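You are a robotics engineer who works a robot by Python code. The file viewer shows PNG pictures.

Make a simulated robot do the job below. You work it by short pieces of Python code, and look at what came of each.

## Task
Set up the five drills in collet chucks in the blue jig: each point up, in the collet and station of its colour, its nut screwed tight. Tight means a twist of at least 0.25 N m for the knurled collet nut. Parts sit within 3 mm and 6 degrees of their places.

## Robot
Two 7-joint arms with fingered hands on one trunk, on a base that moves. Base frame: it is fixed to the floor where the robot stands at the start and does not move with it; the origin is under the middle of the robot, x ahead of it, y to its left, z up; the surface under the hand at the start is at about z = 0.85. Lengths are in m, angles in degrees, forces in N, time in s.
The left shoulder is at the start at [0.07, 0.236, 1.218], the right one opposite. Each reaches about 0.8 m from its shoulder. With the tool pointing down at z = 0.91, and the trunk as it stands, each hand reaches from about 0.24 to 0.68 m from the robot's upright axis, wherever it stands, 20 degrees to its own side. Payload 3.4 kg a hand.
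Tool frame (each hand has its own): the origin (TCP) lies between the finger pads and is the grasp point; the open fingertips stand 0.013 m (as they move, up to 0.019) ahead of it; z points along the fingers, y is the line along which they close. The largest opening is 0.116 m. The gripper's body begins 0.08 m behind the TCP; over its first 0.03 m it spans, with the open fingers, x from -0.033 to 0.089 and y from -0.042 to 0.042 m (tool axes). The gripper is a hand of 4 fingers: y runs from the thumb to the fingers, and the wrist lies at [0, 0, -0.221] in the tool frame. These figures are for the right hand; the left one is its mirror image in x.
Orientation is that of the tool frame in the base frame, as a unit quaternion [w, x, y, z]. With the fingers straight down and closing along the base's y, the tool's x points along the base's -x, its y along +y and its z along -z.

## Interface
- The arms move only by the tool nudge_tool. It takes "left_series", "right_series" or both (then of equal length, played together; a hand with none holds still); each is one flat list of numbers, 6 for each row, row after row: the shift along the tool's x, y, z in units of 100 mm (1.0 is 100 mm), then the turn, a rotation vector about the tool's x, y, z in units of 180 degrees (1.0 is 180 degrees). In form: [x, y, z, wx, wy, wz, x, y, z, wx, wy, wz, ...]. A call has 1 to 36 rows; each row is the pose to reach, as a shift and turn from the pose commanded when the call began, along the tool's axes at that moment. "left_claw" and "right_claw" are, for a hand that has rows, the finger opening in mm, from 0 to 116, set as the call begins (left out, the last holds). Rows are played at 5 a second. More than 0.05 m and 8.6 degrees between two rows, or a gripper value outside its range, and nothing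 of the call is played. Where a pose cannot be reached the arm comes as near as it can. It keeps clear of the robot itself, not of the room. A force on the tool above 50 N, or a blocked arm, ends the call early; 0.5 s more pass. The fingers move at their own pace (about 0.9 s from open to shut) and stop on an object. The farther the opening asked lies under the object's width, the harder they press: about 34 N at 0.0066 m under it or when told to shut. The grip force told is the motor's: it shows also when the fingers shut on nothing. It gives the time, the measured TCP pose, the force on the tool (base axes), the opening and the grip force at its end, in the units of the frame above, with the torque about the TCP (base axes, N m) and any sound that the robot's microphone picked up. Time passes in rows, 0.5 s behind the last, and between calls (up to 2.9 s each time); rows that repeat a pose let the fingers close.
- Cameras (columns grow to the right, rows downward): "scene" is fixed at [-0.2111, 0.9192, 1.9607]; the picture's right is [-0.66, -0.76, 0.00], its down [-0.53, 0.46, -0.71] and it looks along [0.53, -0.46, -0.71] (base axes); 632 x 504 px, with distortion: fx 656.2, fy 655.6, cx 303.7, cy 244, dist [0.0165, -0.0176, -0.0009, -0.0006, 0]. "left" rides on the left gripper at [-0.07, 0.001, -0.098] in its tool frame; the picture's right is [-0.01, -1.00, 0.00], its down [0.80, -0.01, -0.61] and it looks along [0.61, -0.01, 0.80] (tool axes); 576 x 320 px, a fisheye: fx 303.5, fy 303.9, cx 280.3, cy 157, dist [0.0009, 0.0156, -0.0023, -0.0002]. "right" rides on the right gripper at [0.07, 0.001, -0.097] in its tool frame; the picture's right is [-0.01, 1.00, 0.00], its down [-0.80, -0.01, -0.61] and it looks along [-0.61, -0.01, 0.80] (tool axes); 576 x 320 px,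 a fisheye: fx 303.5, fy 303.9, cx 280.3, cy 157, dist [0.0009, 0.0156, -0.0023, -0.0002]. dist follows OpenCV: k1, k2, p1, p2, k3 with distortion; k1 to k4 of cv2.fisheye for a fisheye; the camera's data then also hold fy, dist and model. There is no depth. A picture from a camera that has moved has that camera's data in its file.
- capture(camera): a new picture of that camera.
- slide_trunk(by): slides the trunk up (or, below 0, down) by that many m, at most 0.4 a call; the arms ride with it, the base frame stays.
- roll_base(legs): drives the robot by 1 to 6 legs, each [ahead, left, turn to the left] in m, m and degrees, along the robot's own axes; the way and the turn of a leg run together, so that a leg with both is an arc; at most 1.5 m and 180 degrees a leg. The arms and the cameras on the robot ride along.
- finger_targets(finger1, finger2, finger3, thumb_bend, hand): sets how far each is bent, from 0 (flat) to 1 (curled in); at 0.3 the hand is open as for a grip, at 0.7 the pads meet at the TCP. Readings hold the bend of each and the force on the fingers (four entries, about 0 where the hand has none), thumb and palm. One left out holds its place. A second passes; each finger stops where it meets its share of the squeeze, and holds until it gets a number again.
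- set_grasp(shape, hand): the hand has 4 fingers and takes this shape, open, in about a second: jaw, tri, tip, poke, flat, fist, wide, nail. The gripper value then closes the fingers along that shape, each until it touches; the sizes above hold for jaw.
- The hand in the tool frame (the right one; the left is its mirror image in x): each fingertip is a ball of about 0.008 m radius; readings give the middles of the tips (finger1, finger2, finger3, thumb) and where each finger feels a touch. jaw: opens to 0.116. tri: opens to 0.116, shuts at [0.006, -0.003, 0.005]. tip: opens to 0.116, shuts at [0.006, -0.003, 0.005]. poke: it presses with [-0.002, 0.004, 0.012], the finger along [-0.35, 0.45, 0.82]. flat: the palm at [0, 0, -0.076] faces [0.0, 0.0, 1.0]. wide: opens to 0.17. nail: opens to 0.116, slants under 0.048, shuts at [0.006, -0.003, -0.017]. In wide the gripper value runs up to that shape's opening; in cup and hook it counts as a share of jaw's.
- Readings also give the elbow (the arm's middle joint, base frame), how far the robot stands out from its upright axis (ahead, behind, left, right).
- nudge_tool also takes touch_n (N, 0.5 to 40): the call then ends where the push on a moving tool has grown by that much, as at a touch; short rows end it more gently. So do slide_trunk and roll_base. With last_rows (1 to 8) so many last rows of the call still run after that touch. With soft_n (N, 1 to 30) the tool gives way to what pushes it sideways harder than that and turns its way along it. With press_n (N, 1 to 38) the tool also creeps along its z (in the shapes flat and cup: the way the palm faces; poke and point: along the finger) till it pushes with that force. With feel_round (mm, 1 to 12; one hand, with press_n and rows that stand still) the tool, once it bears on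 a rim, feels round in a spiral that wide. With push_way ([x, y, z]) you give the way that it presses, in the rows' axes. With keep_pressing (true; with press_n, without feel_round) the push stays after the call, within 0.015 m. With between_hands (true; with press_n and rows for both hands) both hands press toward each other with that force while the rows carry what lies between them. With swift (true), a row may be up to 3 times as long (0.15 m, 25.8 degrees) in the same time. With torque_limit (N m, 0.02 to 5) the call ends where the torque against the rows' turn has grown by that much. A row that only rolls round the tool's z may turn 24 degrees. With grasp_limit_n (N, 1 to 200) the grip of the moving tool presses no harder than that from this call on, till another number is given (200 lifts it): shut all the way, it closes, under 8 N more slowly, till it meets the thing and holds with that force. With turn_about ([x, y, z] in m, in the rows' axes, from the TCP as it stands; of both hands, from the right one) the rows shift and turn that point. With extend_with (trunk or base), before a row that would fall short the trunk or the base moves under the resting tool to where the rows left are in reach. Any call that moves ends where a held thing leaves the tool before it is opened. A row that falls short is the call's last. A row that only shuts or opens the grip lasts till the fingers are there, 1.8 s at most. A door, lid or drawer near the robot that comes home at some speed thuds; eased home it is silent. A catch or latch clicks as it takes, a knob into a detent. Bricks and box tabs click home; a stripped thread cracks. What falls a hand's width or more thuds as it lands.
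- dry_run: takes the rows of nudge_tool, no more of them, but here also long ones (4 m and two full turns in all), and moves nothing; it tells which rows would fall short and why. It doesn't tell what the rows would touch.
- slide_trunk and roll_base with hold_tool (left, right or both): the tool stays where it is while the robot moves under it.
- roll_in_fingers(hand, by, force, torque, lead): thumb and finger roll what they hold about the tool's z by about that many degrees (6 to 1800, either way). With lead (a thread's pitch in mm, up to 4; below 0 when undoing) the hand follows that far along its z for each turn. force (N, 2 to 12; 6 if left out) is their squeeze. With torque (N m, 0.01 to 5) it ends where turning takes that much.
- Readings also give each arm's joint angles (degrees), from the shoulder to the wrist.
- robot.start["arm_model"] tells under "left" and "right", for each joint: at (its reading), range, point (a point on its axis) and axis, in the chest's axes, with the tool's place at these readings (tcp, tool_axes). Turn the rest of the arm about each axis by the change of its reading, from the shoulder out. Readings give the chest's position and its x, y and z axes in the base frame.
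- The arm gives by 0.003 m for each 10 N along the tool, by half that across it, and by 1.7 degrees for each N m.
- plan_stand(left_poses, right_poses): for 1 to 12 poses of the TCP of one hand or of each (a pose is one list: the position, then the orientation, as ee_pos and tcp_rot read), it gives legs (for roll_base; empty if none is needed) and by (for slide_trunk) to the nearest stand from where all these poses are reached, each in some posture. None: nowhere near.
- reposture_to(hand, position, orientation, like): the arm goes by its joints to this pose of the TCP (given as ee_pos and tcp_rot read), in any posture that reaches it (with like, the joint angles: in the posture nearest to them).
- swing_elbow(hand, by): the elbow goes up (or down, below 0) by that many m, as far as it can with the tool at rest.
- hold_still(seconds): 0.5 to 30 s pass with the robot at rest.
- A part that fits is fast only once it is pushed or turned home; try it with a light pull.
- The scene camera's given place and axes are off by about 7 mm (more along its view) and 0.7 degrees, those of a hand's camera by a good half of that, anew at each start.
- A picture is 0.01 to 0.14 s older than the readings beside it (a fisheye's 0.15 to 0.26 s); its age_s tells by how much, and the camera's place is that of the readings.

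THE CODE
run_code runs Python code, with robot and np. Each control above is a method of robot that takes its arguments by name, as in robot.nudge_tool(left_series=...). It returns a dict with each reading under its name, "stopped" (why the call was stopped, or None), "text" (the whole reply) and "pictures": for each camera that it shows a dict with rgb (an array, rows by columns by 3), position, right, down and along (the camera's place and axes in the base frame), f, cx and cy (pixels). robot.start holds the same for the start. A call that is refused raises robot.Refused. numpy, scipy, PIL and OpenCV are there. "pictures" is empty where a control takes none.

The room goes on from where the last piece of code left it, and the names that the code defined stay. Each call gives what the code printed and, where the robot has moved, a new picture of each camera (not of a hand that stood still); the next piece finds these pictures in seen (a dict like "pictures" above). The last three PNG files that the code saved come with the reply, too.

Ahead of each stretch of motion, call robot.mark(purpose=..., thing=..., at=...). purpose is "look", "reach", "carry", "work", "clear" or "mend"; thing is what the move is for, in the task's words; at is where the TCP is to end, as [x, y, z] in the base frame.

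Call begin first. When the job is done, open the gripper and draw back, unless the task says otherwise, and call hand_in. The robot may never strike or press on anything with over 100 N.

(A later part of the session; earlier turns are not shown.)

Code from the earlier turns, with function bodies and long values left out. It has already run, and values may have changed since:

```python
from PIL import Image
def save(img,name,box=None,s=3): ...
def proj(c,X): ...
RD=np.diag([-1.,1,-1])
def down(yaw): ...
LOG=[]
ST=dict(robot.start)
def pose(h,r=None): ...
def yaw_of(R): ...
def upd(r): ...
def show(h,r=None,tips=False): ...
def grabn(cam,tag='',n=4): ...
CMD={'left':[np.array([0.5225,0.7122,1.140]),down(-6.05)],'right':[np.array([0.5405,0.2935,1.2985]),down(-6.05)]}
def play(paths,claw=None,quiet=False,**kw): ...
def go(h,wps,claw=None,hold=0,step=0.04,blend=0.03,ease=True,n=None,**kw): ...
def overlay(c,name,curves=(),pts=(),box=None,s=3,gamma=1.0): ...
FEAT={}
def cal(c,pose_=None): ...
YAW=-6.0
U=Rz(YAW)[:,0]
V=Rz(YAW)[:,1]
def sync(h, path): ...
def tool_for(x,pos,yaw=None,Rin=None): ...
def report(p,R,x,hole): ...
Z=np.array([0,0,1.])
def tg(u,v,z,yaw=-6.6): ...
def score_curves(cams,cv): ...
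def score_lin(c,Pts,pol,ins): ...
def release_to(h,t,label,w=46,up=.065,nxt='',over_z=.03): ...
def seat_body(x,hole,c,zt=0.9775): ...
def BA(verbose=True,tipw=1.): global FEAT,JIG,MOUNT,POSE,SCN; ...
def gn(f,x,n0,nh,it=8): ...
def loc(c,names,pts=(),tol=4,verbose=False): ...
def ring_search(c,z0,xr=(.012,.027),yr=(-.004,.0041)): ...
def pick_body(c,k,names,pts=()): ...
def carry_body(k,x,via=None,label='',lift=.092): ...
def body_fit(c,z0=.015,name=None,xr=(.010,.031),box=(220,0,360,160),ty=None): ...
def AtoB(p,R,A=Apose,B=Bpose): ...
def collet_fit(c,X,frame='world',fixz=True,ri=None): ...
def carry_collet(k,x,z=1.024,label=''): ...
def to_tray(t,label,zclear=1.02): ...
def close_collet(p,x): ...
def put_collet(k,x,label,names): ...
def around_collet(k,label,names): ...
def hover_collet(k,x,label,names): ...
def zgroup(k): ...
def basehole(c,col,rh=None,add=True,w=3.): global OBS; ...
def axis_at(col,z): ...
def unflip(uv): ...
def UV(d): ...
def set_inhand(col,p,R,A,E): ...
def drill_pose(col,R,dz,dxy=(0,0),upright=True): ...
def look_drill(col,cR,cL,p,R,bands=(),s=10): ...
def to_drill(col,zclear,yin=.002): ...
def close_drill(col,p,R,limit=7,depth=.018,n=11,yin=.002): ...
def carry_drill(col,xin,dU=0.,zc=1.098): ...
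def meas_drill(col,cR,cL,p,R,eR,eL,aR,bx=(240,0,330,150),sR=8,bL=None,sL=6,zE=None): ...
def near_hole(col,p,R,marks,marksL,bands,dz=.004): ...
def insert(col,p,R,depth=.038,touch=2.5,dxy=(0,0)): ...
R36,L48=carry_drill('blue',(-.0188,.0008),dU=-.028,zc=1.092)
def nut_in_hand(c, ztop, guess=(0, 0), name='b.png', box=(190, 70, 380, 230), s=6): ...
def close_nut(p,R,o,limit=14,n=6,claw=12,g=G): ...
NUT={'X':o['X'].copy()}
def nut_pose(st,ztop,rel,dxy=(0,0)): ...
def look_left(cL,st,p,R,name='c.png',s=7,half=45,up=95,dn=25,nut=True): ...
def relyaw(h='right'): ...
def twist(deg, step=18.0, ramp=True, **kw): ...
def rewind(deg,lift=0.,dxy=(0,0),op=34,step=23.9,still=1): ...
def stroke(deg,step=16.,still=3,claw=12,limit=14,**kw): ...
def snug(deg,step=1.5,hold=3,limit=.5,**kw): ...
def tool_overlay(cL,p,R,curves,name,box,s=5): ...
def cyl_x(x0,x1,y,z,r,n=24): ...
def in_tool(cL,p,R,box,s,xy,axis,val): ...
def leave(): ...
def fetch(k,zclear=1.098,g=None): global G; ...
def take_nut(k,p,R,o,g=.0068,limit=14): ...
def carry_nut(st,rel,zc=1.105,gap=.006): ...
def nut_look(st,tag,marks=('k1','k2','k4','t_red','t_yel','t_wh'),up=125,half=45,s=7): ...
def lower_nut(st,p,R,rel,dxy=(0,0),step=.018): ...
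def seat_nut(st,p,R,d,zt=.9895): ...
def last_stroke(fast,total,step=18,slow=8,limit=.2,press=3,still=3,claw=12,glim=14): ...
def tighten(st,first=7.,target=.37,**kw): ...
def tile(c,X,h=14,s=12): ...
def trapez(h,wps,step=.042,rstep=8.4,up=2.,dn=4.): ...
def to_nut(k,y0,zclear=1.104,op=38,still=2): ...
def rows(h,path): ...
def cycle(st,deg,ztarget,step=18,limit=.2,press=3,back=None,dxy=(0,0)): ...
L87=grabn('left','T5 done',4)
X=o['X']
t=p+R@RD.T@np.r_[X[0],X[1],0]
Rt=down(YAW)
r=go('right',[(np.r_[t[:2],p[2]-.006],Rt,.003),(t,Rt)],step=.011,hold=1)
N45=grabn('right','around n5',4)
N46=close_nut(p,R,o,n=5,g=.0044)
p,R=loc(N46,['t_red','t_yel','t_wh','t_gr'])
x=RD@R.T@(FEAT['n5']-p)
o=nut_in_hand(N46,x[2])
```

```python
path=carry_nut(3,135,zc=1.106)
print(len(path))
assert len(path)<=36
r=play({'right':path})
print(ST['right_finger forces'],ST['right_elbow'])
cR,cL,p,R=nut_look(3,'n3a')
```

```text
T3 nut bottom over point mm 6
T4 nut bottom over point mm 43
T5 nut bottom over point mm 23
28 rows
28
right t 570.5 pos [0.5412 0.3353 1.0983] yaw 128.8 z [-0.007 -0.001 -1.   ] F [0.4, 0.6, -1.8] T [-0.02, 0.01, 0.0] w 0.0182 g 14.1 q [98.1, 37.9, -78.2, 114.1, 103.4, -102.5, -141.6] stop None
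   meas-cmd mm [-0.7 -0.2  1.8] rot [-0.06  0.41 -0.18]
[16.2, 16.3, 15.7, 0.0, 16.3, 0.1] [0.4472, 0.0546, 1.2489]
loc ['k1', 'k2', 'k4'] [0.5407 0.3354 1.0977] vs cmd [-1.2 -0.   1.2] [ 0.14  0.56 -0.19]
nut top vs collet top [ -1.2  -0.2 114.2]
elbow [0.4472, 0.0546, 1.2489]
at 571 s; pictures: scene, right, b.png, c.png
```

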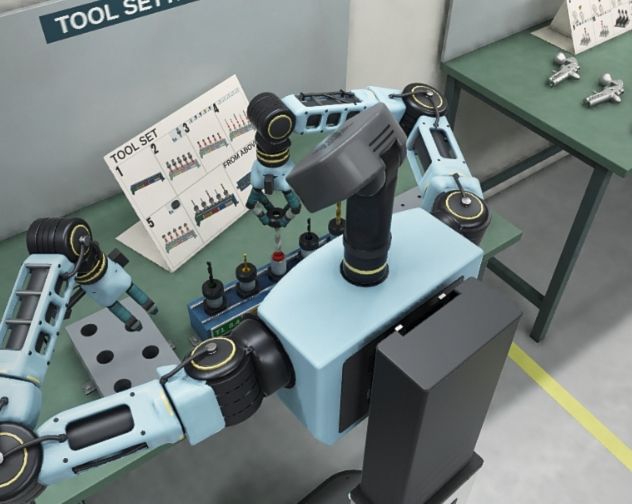

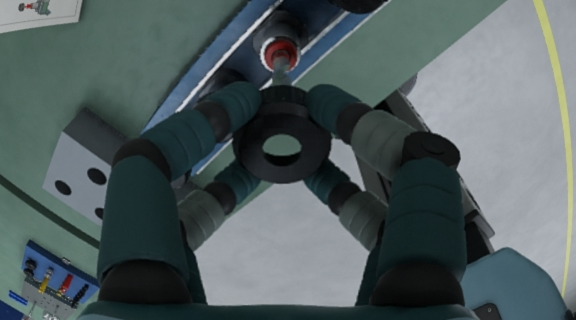

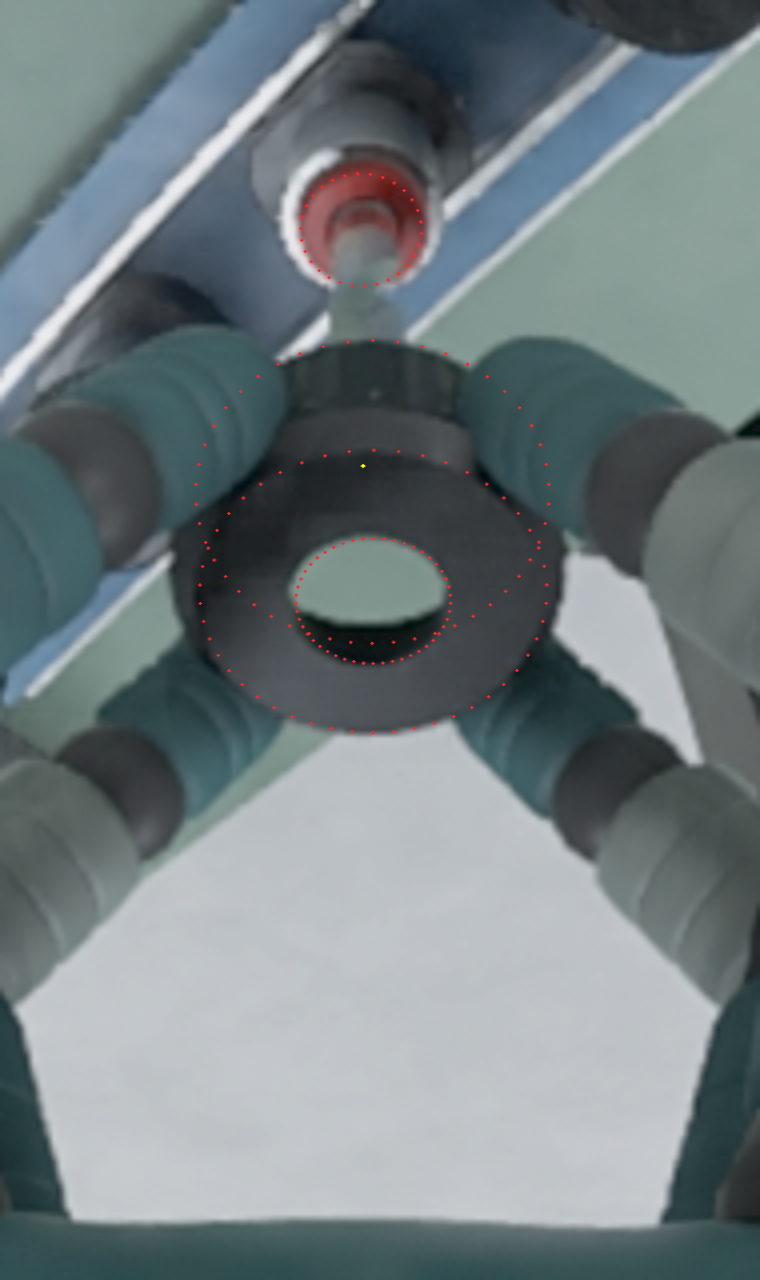

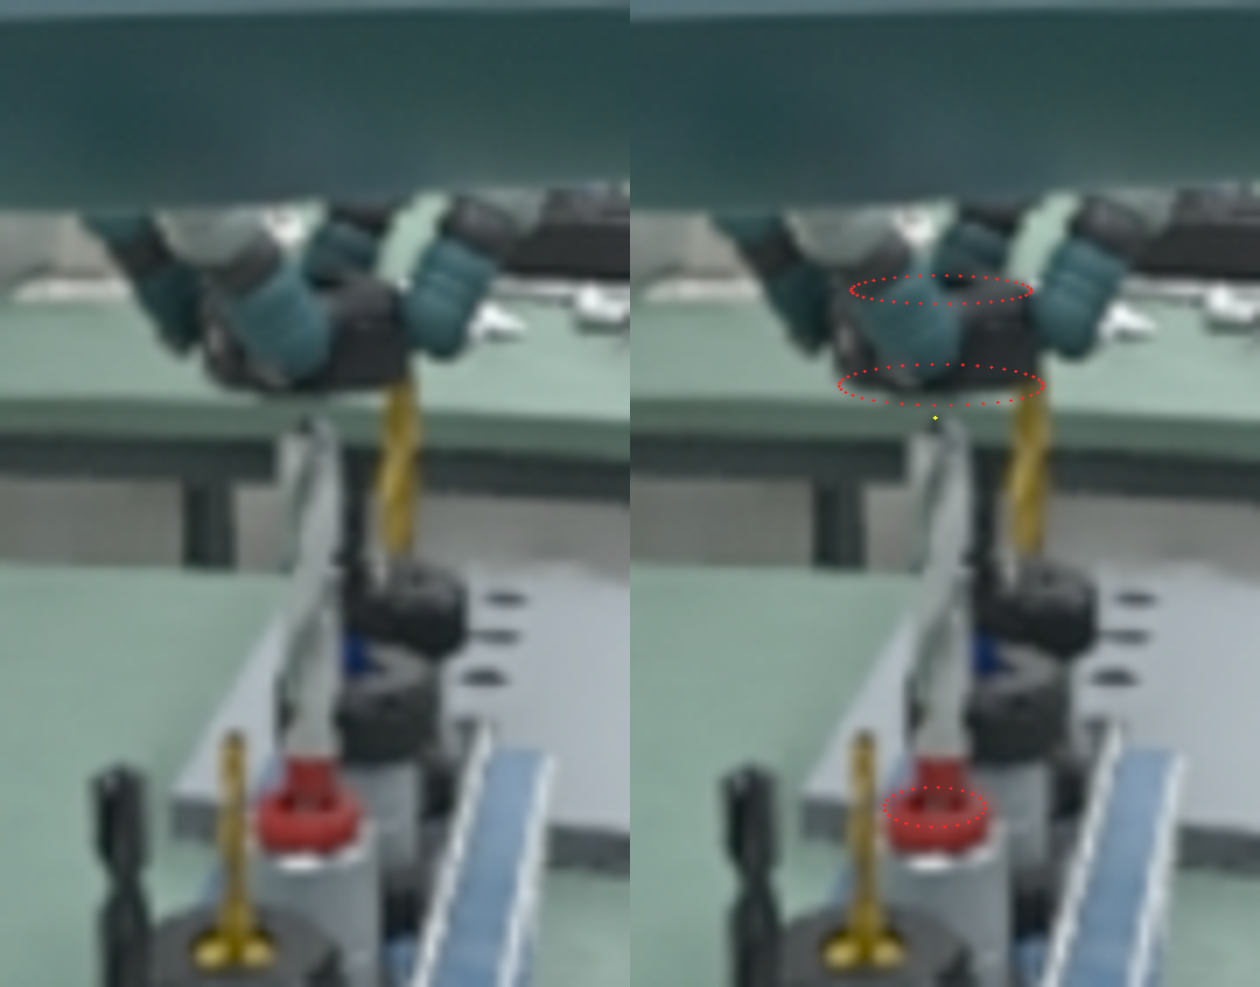

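```python
o=nut_in_hand(cR,NUT['X'][2],guess=NUT['X'][:2])
NUT['X']=o['X'].copy()
CMD['right']=[p.copy(),R.copy()]
C=FEAT['C3']
tA=nut_pose(3,1.074,135,dxy=(-.001,0));tB=nut_pose(3,1.0,135,dxy=(0,0))
print(tA[0],tB[0])
path=[]
for z in np.r_[p[2]-.003,np.arange(p[2]-.008,1.002,-.005),1.001,.9995,.998,.997,.996,.995]:
    f=np.clip((1.073-z)/.073,0,1);xy=tA[0][:2]*(1-f)+tB[0][:2]*f
    path.append((np.r_[xy,z],tB[1]))
print(len(path))
robot.mark(purpose='carry',thing='collet nut down over the red drill',at=[float(x) for x in path[-1][0]])
r=play({'right':path},touch_n=3.)
if r['stopped']: sync('right',[(p,R)]+path)
print(ST['right_finger forces'],ST['right_elbow'],ST['right_touch'])
cR,cL,p,R=nut_look(3,'n3b',marks=())
```

```text
nut in hand [1.21 0.77 1.25] r 7.54 mad 0.22
[0.5411 0.3346 1.0727] [0.5421 0.3345 0.9987]
25
right t 576.2 pos [0.543  0.3353 0.994 ] yaw 129.3 z [ 0.003  0.001 -1.   ] F [-1.1, -0.2, 0.2] T [0.04, 0.05, 0.01] w 0.0185 g 14.3 q [88.0, 40.3, -86.7, 118.5, 89.5, -92.3, -142.2] stop None
   meas-cmd mm [ 0.9  0.8 -1. ] rot [ 0.05 -0.15  0.33]
[16.5, 17.9, 17.3, 0.1, 18.8, 0.0] [0.4453, 0.043, 1.2058] [[0.0145, 0.0127, 0.0046], [-0.014, 0.0143, 0.0042], [-0.0148, -0.013, 0.0051], [0.0141, -0.0121, 0.0055]]
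loc [] [0.5409 0.3336 0.9941] vs cmd [-1.2 -0.9 -0.9] [ 0.14 -0.    0.36]
nut top vs collet top [-1.1 -1.  10.6]
elbow [0.4453, 0.043, 1.2058]
at 576 s; pictures: scene, right, b.png, c.png
```

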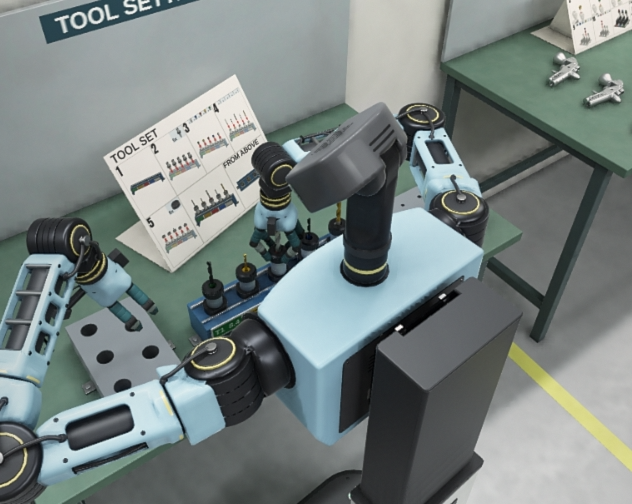

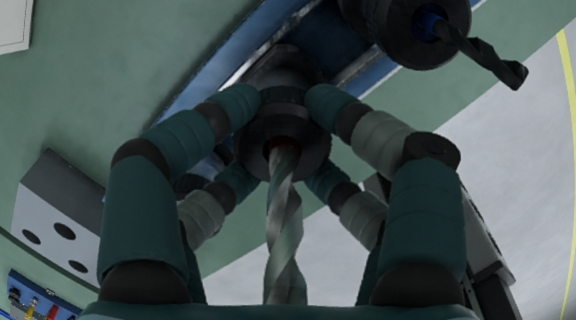

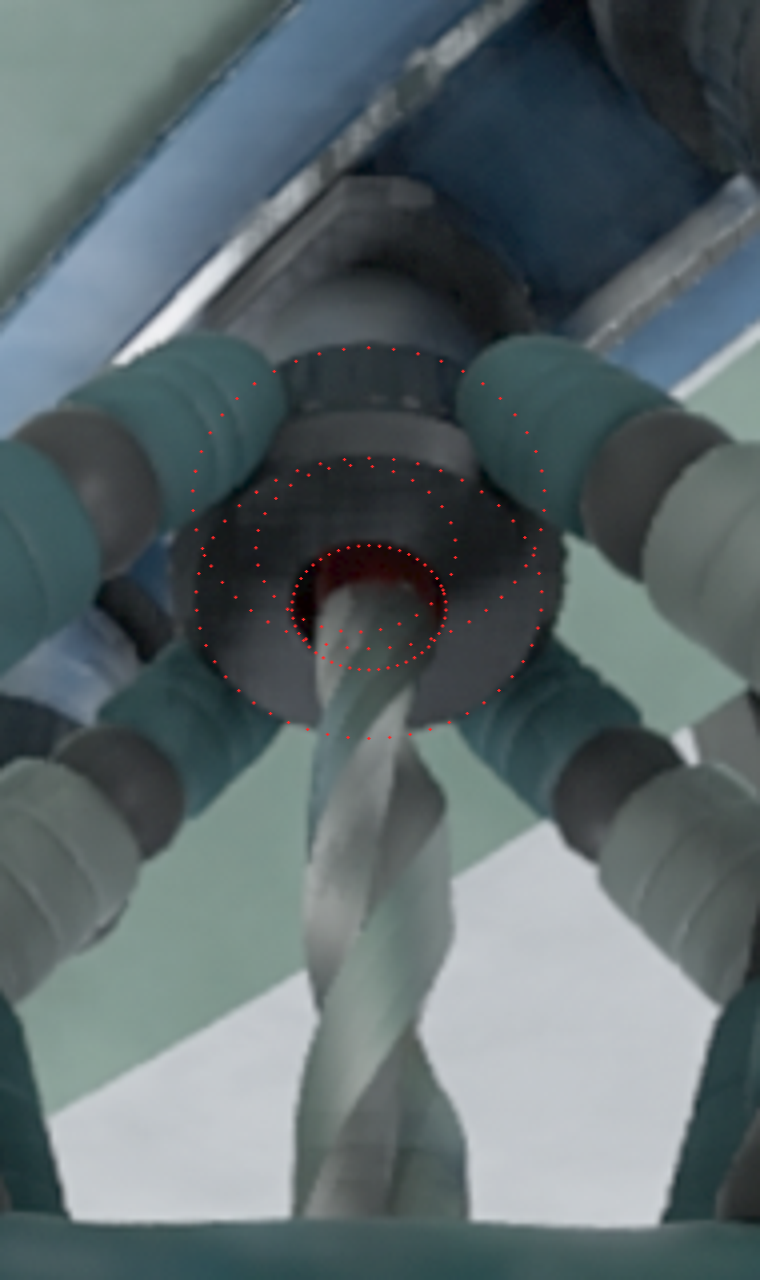

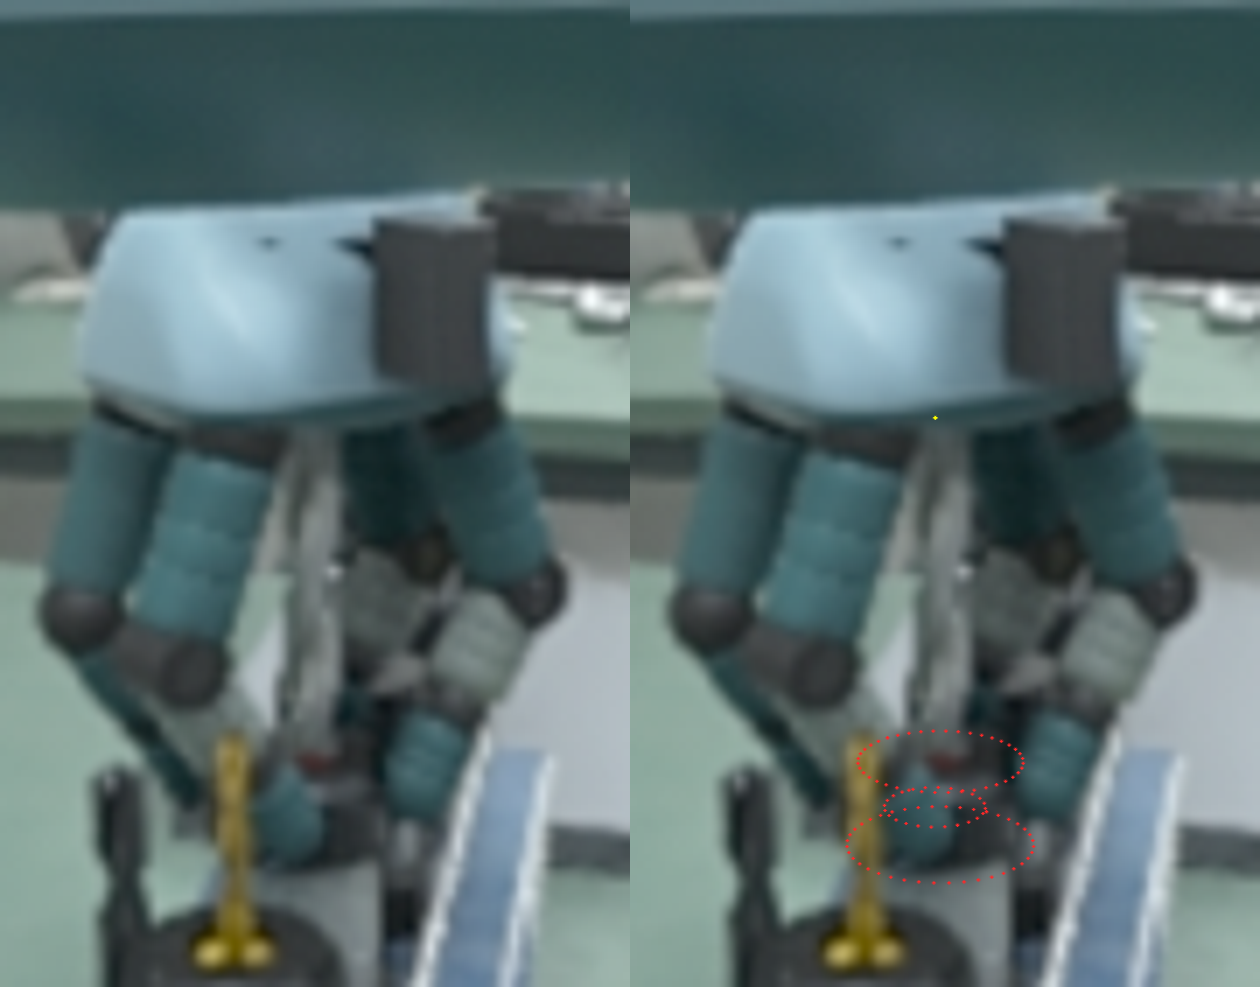

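```python
p0,R0=pose('right');c0=(CMD['right'][0].copy(),CMD['right'][1].copy())
path=[(c0[0]-[0,0,dz],c0[1]) for dz in (.0008,.0016,.0024,.0032,.004,.0045,.0045,.0045)]
robot.mark(purpose='carry',thing='collet nut onto the thread of T3',at=[float(x) for x in p0-[0,0,.003]])
r=play({'right':path},touch_n=2.5)
if r['stopped']: sync('right',[c0]+path)
print(ST['right_finger forces'],ST['right_touch'],ST.get('right_mean force'))
print(r['text'])
```

```text
right t 577.9 pos [0.5426 0.3339 0.9921] yaw 129.3 z [ 0.003  0.001 -1.   ] F [-2.7, 0.7, -1.3] T [0.02, 0.03, -0.01] w 0.0185 g 13.9 q [87.7, 40.2, -86.9, 118.6, 89.1, -92.1, -142.2] stop stopped in row 6 (right hand): the force on the tool changed by as much as was asked; the commanded pose now lies on the row's line, as far along as the tool got
   meas-cmd mm [ 0.5 -0.6  1.6] rot [ 0.05 -0.15  0.33]
[16.4, 18.8, 17.3, 0.1, 18.7, 0.6] [[0.0152, 0.0129, 0.004], [-0.0153, 0.0133, 0.004], [-0.0148, -0.0129, 0.004], [0.0152, -0.0118, 0.0043]] [-0.01, 0.05, -0.95]
t: 577.9
left_ee_pos: [0.5235, 0.6662, 1.0969]
left_tcp_rot: [0.115, 0.721, -0.671, 0.129]
left_force: [0.1, -0.4, -0.3]
left_ft_torque: [-0.01, 0.03, -0.04]
left_gripper_width: 0.0542
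left_grasp_force: 0.0
left_shape: tri
left_bend: [0.51, 0.52, 0.52, 0.51]
left_finger forces: [0.1, 0.0, 0.0, 0.0, 0.0, 0.0]
left_fingertips: [[-0.0184, 0.0345, 0.0044], [0.0188, 0.0346, 0.0041], [0.0194, -0.035, 0.0046], [-0.0179, -0.0348, 0.0035]]
left_joint angles: [72.8, 80.2, -52.2, 127.5, -67.9, 91.7, 55.2]
left_elbow: [0.307, 0.9403, 1.2071]
right_ee_pos: [0.5426, 0.3339, 0.9921]
right_tcp_rot: [-0.001, 0.904, -0.428, 0.001]
right_force: [-2.7, 0.7, -1.3]
right_ft_torque: [0.02, 0.03, -0.01]
right_gripper_width: 0.0185
right_grasp_force: 13.9
right_shape: jaw
right_bend: [0.64, 0.63, 0.64, 0.64]
right_finger forces: [16.4, 18.8, 17.3, 0.1, 18.7, 0.6]
right_fingertips: [[0.0195, 0.0174, 0.0039], [-0.0192, 0.0187, 0.0047], [-0.0193, -0.0173, 0.0038], [0.0196, -0.0158, 0.0056]]
right_touch: [[0.0152, 0.0129, 0.004], [-0.0153, 0.0133, 0.004], [-0.0148, -0.0129, 0.004], [0.0152, -0.0118, 0.0043]]
right_joint angles: [87.7, 40.2, -86.9, 118.6, 89.1, -92.1, -142.2]
right_elbow: [0.4449, 0.0426, 1.2017]
right joints allow a turn about the tool's z of: [310.0, -30.0]
trunk travel left (down, up): [-0.716, 0.224]
robot x, y, heading: [0.1567, 0.4385, -1.2]
stands out: [0.459, 0.263, 0.572, 0.451]
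chest position: [0.1585, 0.4423, 1.2104]
chest axes: [[0.9998, -0.0195, -0.002], [0.0195, 0.9998, -0.0007], [0.002, 0.0007, 1.0]]
stopped in row 6 (right hand): the force on the tool changed by as much as was asked; the commanded pose now lies on the row's line, as far along as the tool got
at 578 s; pictures: scene
```

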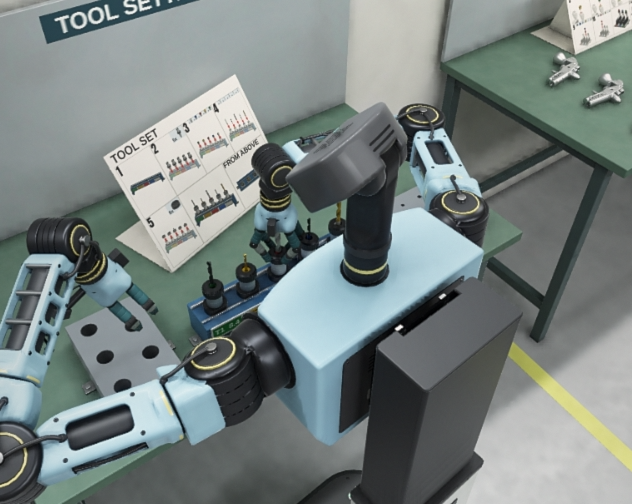

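```python
for L in LOG[-22:]:
    if 'right_ee_pos' not in L: continue
    p_,R_=pose('right',L)
    print(L.get('t'),p_.round(4),'rel %.0f'%((yaw_of(R_)-YAW+180)%360-180),'F',L['right_force'],'T',L['right_ft_torque'][2],'w',L['right_gripper_width'],'g',L['right_grasp_force'],'ff',L['right_finger forces'],'tz',[t[2] if t else None for t in (L.get('right_touch') or [])],'elb %.3f'%L['right_elbow'][2],(L.get('stopped') or '')[:50])
cR,cL,p,R=nut_look(3,'n3c',marks=())
o=nut_in_hand(cR,NUT['X'][2],guess=NUT['X'][:2],name='a.png')
```

```text
492.7 [0.5342 0.2568 0.9874] rel -173 F [-1.6, 0.5, 1.1] T 0.31 w 0.0243 g 13.8 ff [16.1, 13.3, 19.4, 0.0, 11.9, 0.0] tz [0.0025, 0.0028, 0.0039, 0.0044] elb 1.133 
494.6 [0.5342 0.2568 0.9874] rel -179 F [-0.9, -0.3, 1.2] T 0.44 w 0.0248 g 14.0 ff [17.7, 12.9, 21.9, 0.1, 12.6, 0.0] tz [0.004, 0.0036, 0.004, 0.0041] elb 1.131 
502.6 [ 0.4197 -0.1316  0.9121] rel 0 F [0.0, -0.5, 0.1] T 0.02 w 0.0374 g 0.2 ff [0.1, 0.1, 0.0, 0.1, 0.1, 0.0] tz [] elb 1.228 
503.8 [ 0.4211 -0.1315  0.8891] rel 0 F [0.2, 0.5, 1.4] T 0.04 w 0.0374 g 0.0 ff [0.1, 0.0, 0.1, 0.1, 0.1, 0.1] tz [] elb 1.223 
505.2 [ 0.4209 -0.1317  0.8886] rel 0 F [0.2, 0.8, 0.5] T -0.02 w 0.0233 g 9.6 ff [7.7, 7.8, 7.6, 0.1, 7.7, 0.0] tz [0.0037, 0.0035, 0.0041, 0.0042] elb 1.223 
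511.2 [0.5257 0.1791 1.0905] rel 120 F [0.3, -0.2, -1.1] T -0.02 w 0.0234 g 13.5 ff [13.6, 12.8, 13.1, 0.0, 13.7, 0.1] tz [0.0036, 0.0046, 0.004, 0.0041] elb 1.210 
514.9 [0.5255 0.1783 1.0096] rel 120 F [-0.2, -0.7, 0.2] T 0.01 w 0.0233 g 13.8 ff [13.7, 12.9, 13.4, 0.0, 13.6, 0.0] tz [0.0041, 0.0038, 0.0039, 0.0042] elb 1.192 
517.0 [0.5265 0.1797 0.9921] rel 120 F [-0.6, -0.9, 0.0] T 0.03 w 0.0233 g 14.1 ff [14.2, 13.3, 13.9, 0.0, 14.0, 0.0] tz [0.0039, 0.0038, 0.0046, 0.0046] elb 1.186 stopped in row 6 (right hand): the force on the to
521.0 [0.5266 0.1804 0.9902] rel -165 F [-1.2, -1.3, 2.0] T 0.03 w 0.0234 g 13.8 ff [15.4, 13.7, 13.5, 0.1, 11.2, 0.1] tz [0.0029, 0.0021, 0.0041, 0.0037] elb 1.167 
524.5 [0.5257 0.1796 0.9923] rel 120 F [-1.0, 0.6, -0.2] T 0.03 w 0.0344 g 0.1 ff [0.0, 0.0, 0.0, 0.0, 0.0, 0.0] tz [] elb 1.171 
530.5 [0.5249 0.1799 0.9903] rel -165 F [2.3, -1.1, 4.5] T 0.02 w 0.0261 g 13.4 ff [15.0, 11.5, 14.9, 0.0, 11.9, 0.1] tz [0.003, 0.003, 0.0029, 0.0027] elb 1.150 
534.0 [0.5252 0.1794 0.9932] rel 120 F [-0.9, 0.1, 0.0] T 0.04 w 0.0344 g 0.0 ff [0.0, 0.1, 0.1, 0.0, 0.0, 0.0] tz [] elb 1.164 
539.9 [0.5271 0.1797 0.9896] rel -165 F [0.7, 0.0, 3.4] T 0.05 w 0.0249 g 12.0 ff [13.7, 12.6, 13.5, 0.0, 11.7, 0.0] tz [0.0037, 0.0029, 0.0026, 0.0026] elb 1.135 
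543.6 [0.5267 0.1794 0.9934] rel 129 F [0.7, -0.5, -0.3] T -0.03 w 0.0332 g 0.0 ff [0.0, 0.0, 0.1, 0.0, 0.1, 0.1] tz [] elb 1.155 
550.1 [0.5261 0.1784 0.9944] rel -144 F [0.5, 0.9, 3.2] T -0.04 w 0.0203 g 13.2 ff [12.2, 13.1, 11.4, 0.1, 12.7, 0.0] tz [0.0104, 0.0101, 0.0111, 0.0103] elb 1.129 stopped in row 26 (right hand): the torque grew by
552.5 [0.526  0.1783 0.9944] rel -150 F [0.6, -0.7, 3.7] T 0.42 w 0.0203 g 14.3 ff [23.0, 12.5, 21.9, 0.0, 12.3, 0.0] tz [0.0111, 0.01, 0.0103, 0.0098] elb 1.127 
560.9 [ 0.4325 -0.1894  0.9125] rel -0 F [-0.6, 0.6, -0.3] T -0.01 w 0.0365 g 0.2 ff [0.0, 0.0, 0.2, 0.0, 0.1, 0.0] tz [] elb 1.240 
562.2 [ 0.4338 -0.1925  0.8881] rel 0 F [0.5, -0.3, 0.3] T 0.0 w 0.0365 g 0.0 ff [0.0, 0.0, 0.1, 0.1, 0.0, 0.0] tz [] elb 1.234 
563.3 [ 0.4337 -0.1902  0.8878] rel 0 F [0.6, 0.0, 0.4] T -0.03 w 0.019 g 14.0 ff [13.9, 13.0, 11.3, 0.0, 12.3, 0.0] tz [0.0058, 0.0041, 0.0043, 0.0037] elb 1.234 
570.5 [0.5412 0.3353 1.0983] rel 135 F [0.4, 0.6, -1.8] T 0.0 w 0.0182 g 14.1 ff [16.2, 16.3, 15.7, 0.0, 16.3, 0.1] tz [0.0039, 0.0044, 0.004, 0.0048] elb 1.249 
576.2 [0.543  0.3353 0.994 ] rel 135 F [-1.1, -0.2, 0.2] T 0.01 w 0.0185 g 14.3 ff [16.5, 17.9, 17.3, 0.1, 18.8, 0.0] tz [0.0046, 0.0042, 0.0051, 0.0055] elb 1.206 
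577.9 [0.5426 0.3339 0.9921] rel 135 F [-2.7, 0.7, -1.3] T -0.01 w 0.0185 g 13.9 ff [16.4, 18.8, 17.3, 0.1, 18.7, 0.6] tz [0.004, 0.004, 0.004, 0.0043] elb 1.202 stopped in row 6 (right hand): the force on the to
loc [] [0.5434 0.3349 0.9922] vs cmd [1.3 0.4 0.1] [ 0.12 -0.1   0.26]
nut top vs collet top [1.2 0.5 8.7]
elbow [0.4449, 0.0426, 1.2017]
nut in hand [0.72 0.73 1.25] r 8.18 mad 0.22
at 578 s; pictures: b.png, c.png, a.png
```

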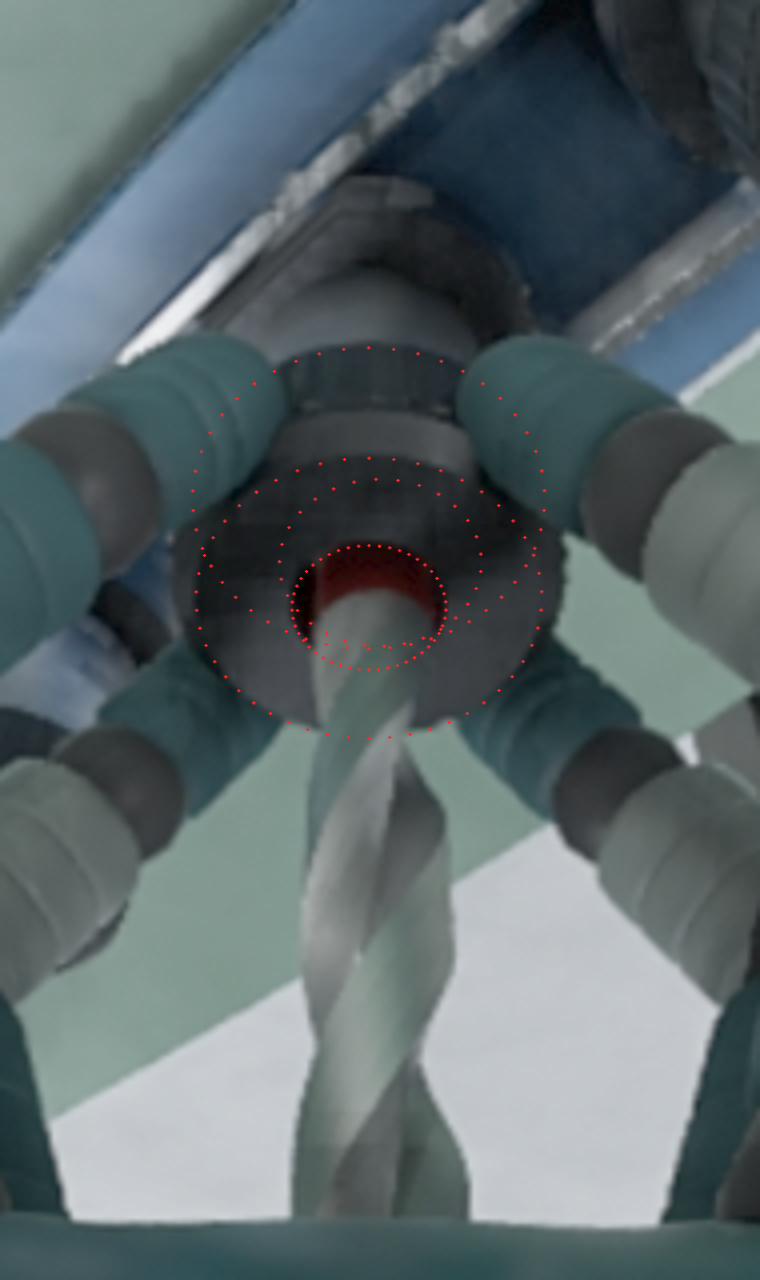

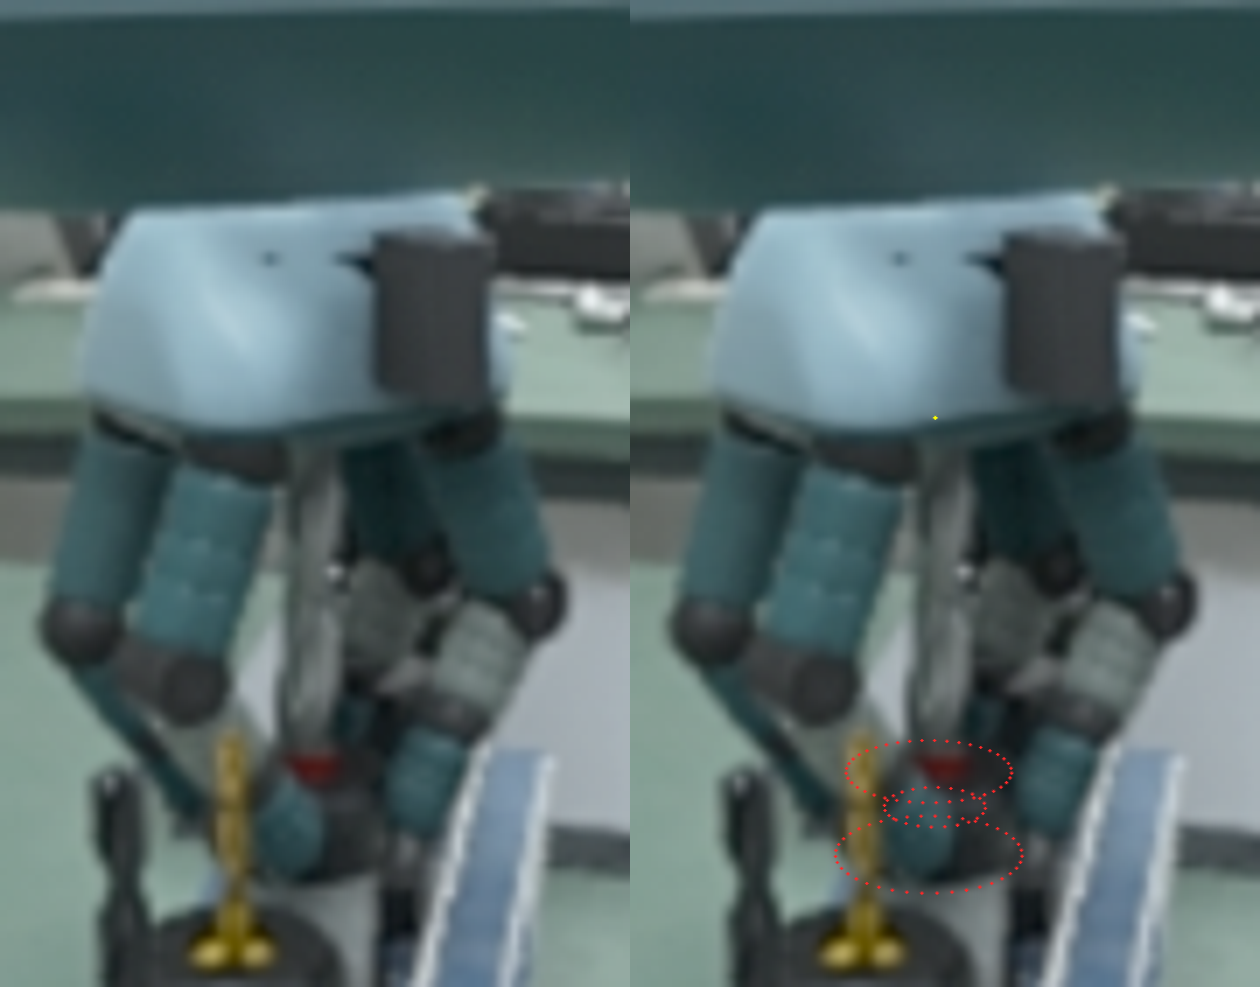

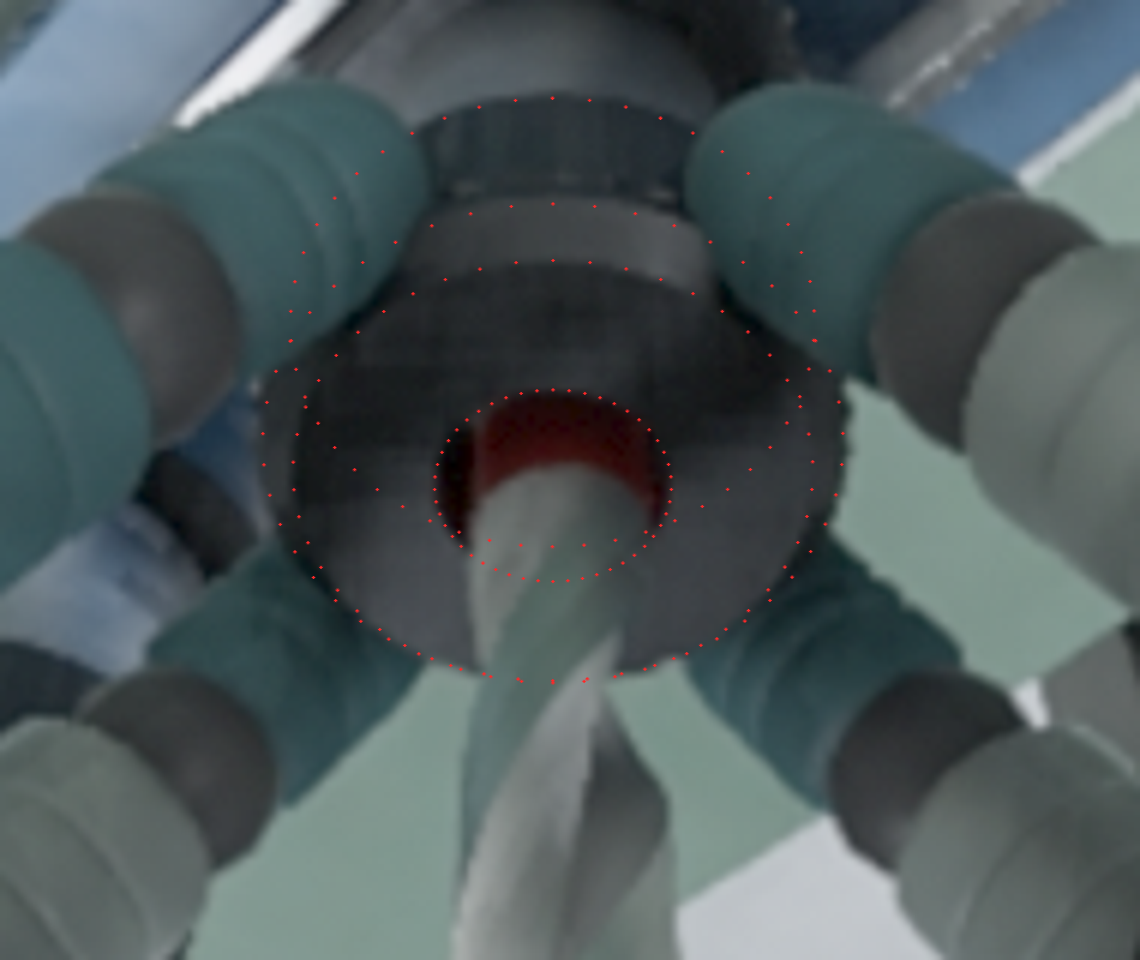

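```python
p0,R0=pose('right')
robot.mark(purpose='work',thing='collet nut of T3: regrip higher and screw it on',at=[float(p0[0]),float(p0[1]),.9973])
d=R0.T@(-.001*U+.0064*Z)*10
ser=[0,0,0,0,0,0]+list(d*.6)+[0,0,-5/180]+list(d)+[0,0,-10/180]
r=upd(robot.nudge_tool(right_series=[float(x) for x in ser],right_claw=32));show('right');print(relyaw(),ST['right_finger forces'])
r=stroke(290,18,still=3,press_n=4,torque_limit=.2)
print(ST['right_elbow'],ST['right_touch'],ST['right_fingertips'])
```

```text
right t 579.7 pos [0.5425 0.3346 0.9986] yaw 139.3 z [ 0.002 -0.001 -1.   ] F [0.5, -0.9, 0.4] T [0.04, 0.01, 0.01] w 0.0324 g 0.0 q [88.1, 40.1, -86.2, 118.6, 89.8, -93.0, -152.0] stop None
145.29011496471907 [0.0, 0.1, 0.0, 0.0, 0.1, 0.0]
right t 585.0 pos [0.5423 0.3349 0.999 ] yaw -150.6 z [ 0.004 -0.001 -1.   ] F [-1.4, 0.0, 3.8] T [-0.01, 0.0, 0.05] w 0.017 g 5.2 q [78.3, 39.0, -75.9, 118.6, 84.9, -100.0, 137.6] stop None
   rel yaw 145.3 -> -144.6 ff [3.8, 2.7, 4.3, 0.0, 1.9, 0.0] TEXT: 
[0.4444, 0.0501, 1.168] [[0.0152, 0.0112, 0.0096], [-0.0147, 0.0133, 0.0098], [-0.0142, -0.0132, 0.0089], [0.0161, -0.0114, 0.0074]] [[0.0195, 0.0137, 0.0037], [-0.0192, 0.0143, 0.0024], [-0.0183, -0.0149, 0.0028], [0.0198, -0.0138, 0.0043]]
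at 585 s; pictures: scene, right
```

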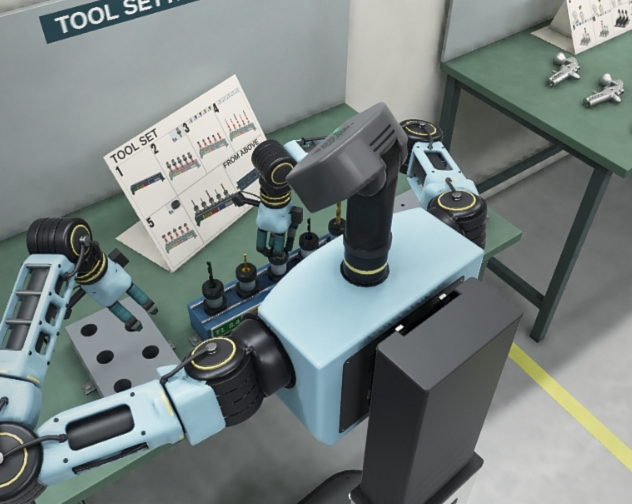

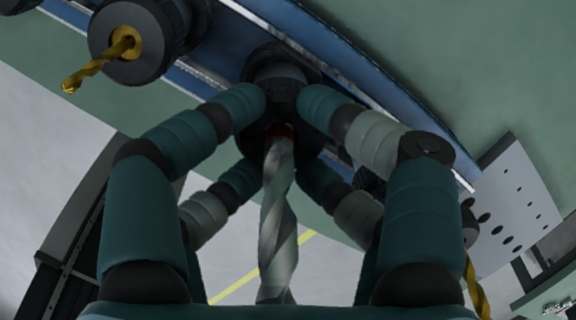

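```python
cR0,cL0=cR,cL
cR=grabn('right','n3d',6);cL=grabn('left','n3d',6);POSE[cL['id']]=POSE[L48['id']]
a=overlay(cR0,None,box=(230,50,330,200),s=7,gamma=.45);b=overlay(cR,None,box=(230,50,330,200),s=7,gamma=.45)
Image.fromarray(np.hstack([a,b])).save('a.png')
cl=cal(cL);u=proj(cl,FEAT['C3']);bl=(int(u[0])-28,int(u[1])-25,int(u[0])+28,int(u[1])+25)
a=overlay(cL0,None,box=bl,s=12,gamma=.55)[::-1,::-1];b=overlay(cL,None,box=bl,s=12,gamma=.55)[::-1,::-1]
Image.fromarray(np.hstack([a,b])).save('b.png')
```

```text
at 585 s; pictures: a.png, b.png
```

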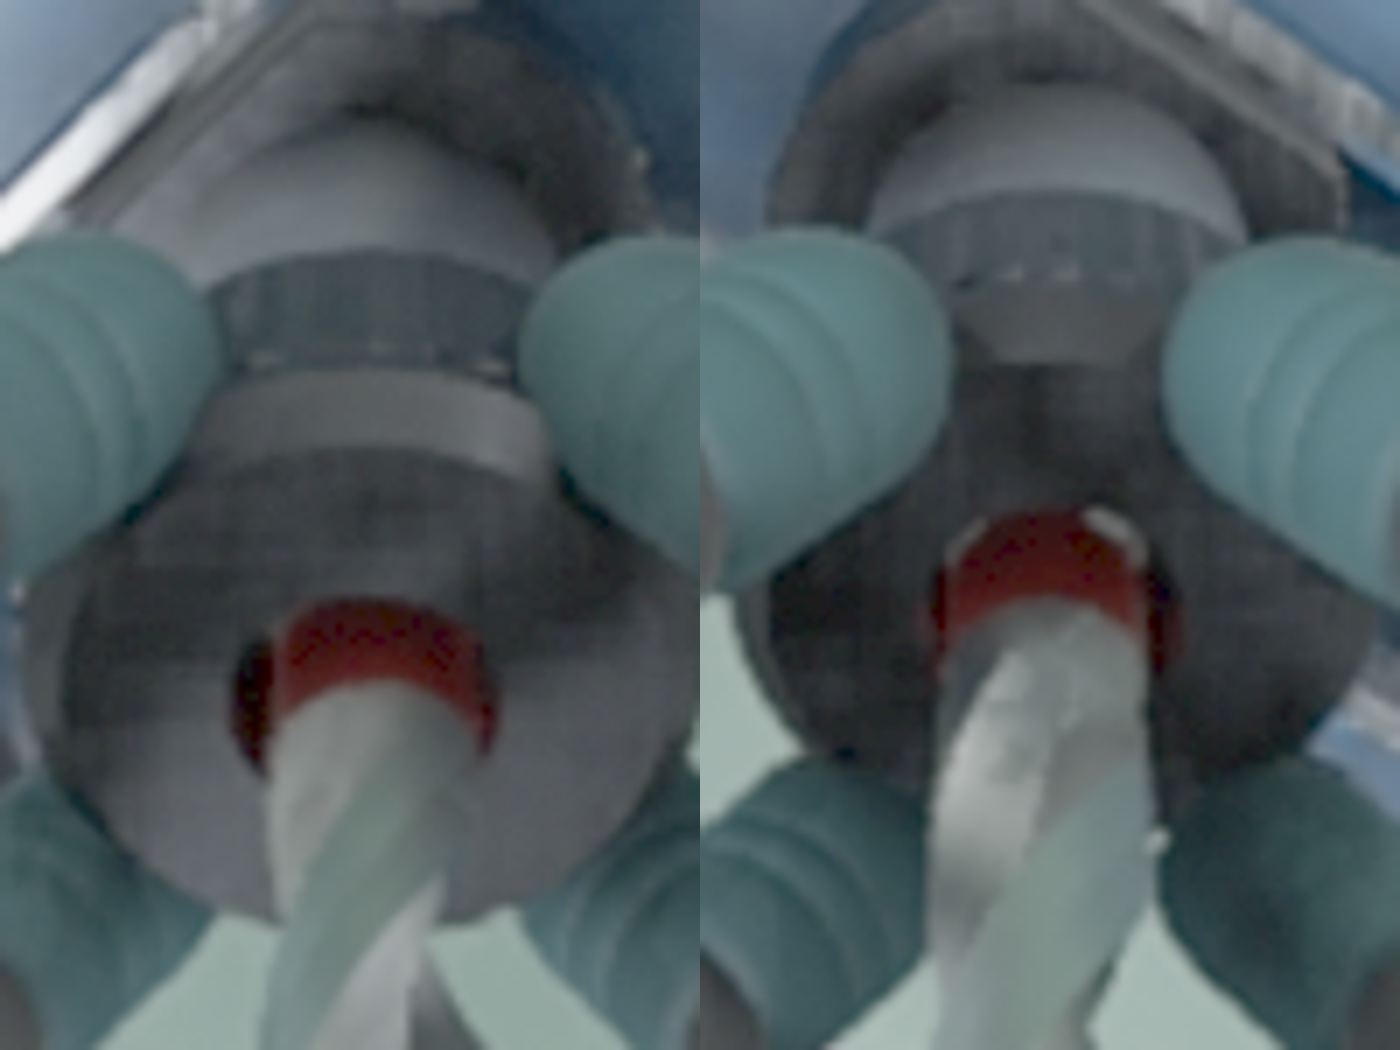

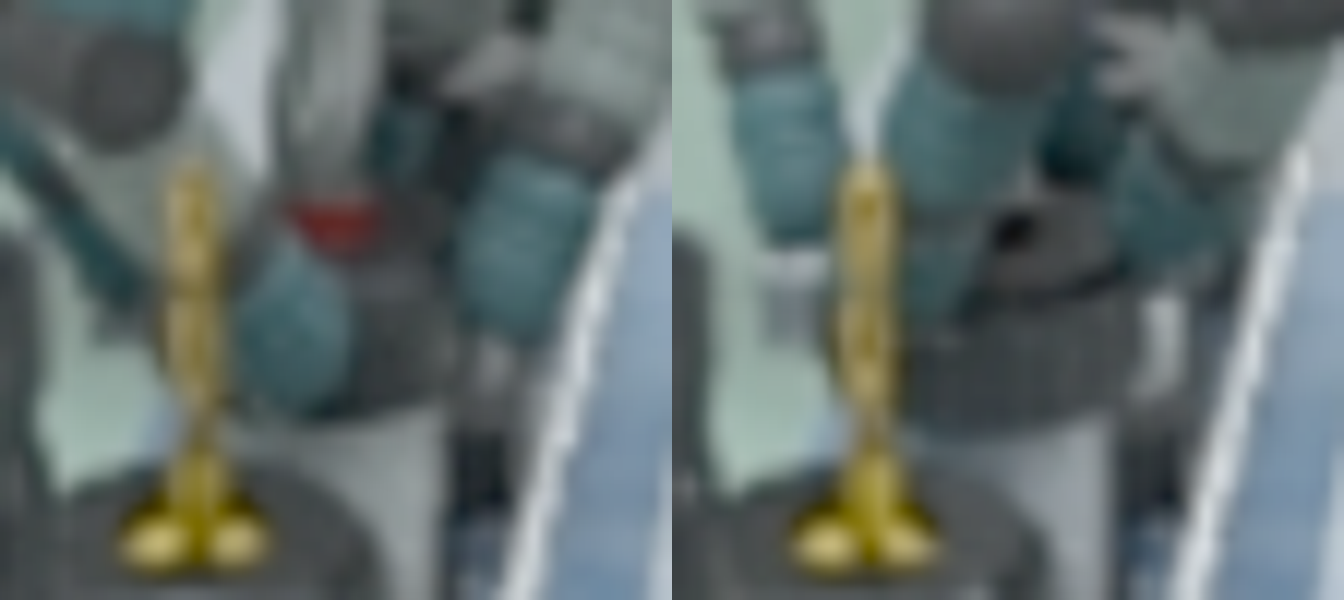

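```python
def rewind2(deg,zt,dxy=(0,0),op=34,step=23.9):
    p0,R0=pose('right');dz=zt-p0[2];d=R0.T@(dxy[0]*U+dxy[1]*V+dz*Z)*10
    n=int(np.ceil(deg/step));a=[0,0]+list(np.linspace(0,deg,n+1)[1:]);ser=[]
    for i,x in enumerate(a):
        f=float(np.clip((i-1)/4,0,1)) if dz<0 else float(np.clip(i,0,1));ser+=[float(d[0]*f),float(d[1]*f),float(d[2]*f),0,0,float(-x/180)]
    r=upd(robot.nudge_tool(right_series=ser,right_claw=op));show('right');print('   rel yaw %.1f'%relyaw(),'ff',ST['right_finger forces'],ST['right_elbow']);return r
p0,R0=pose('right')
robot.mark(purpose='work',thing='collet nut of T3: screw it down',at=[float(p0[0]),float(p0[1]),.9938])
r=rewind2(290,.9962)   # the commanded height lies about 1.2 mm under the measured one while pressing
```

```text
right t 589.4 pos [0.5427 0.3337 0.9947] yaw 139.3 z [-0.003 -0.003 -1.   ] F [0.1, -0.2, 0.4] T [0.05, -0.02, 0.02] w 0.0343 g 0.1 q [83.2, 39.7, -81.6, 118.5, 87.3, -96.2, -152.2] stop None
   rel yaw 145.3 ff [0.1, 0.0, 0.1, 0.0, 0.0, 0.1] [0.4471, 0.0467, 1.1857]
at 589 s; pictures: scene, right
```

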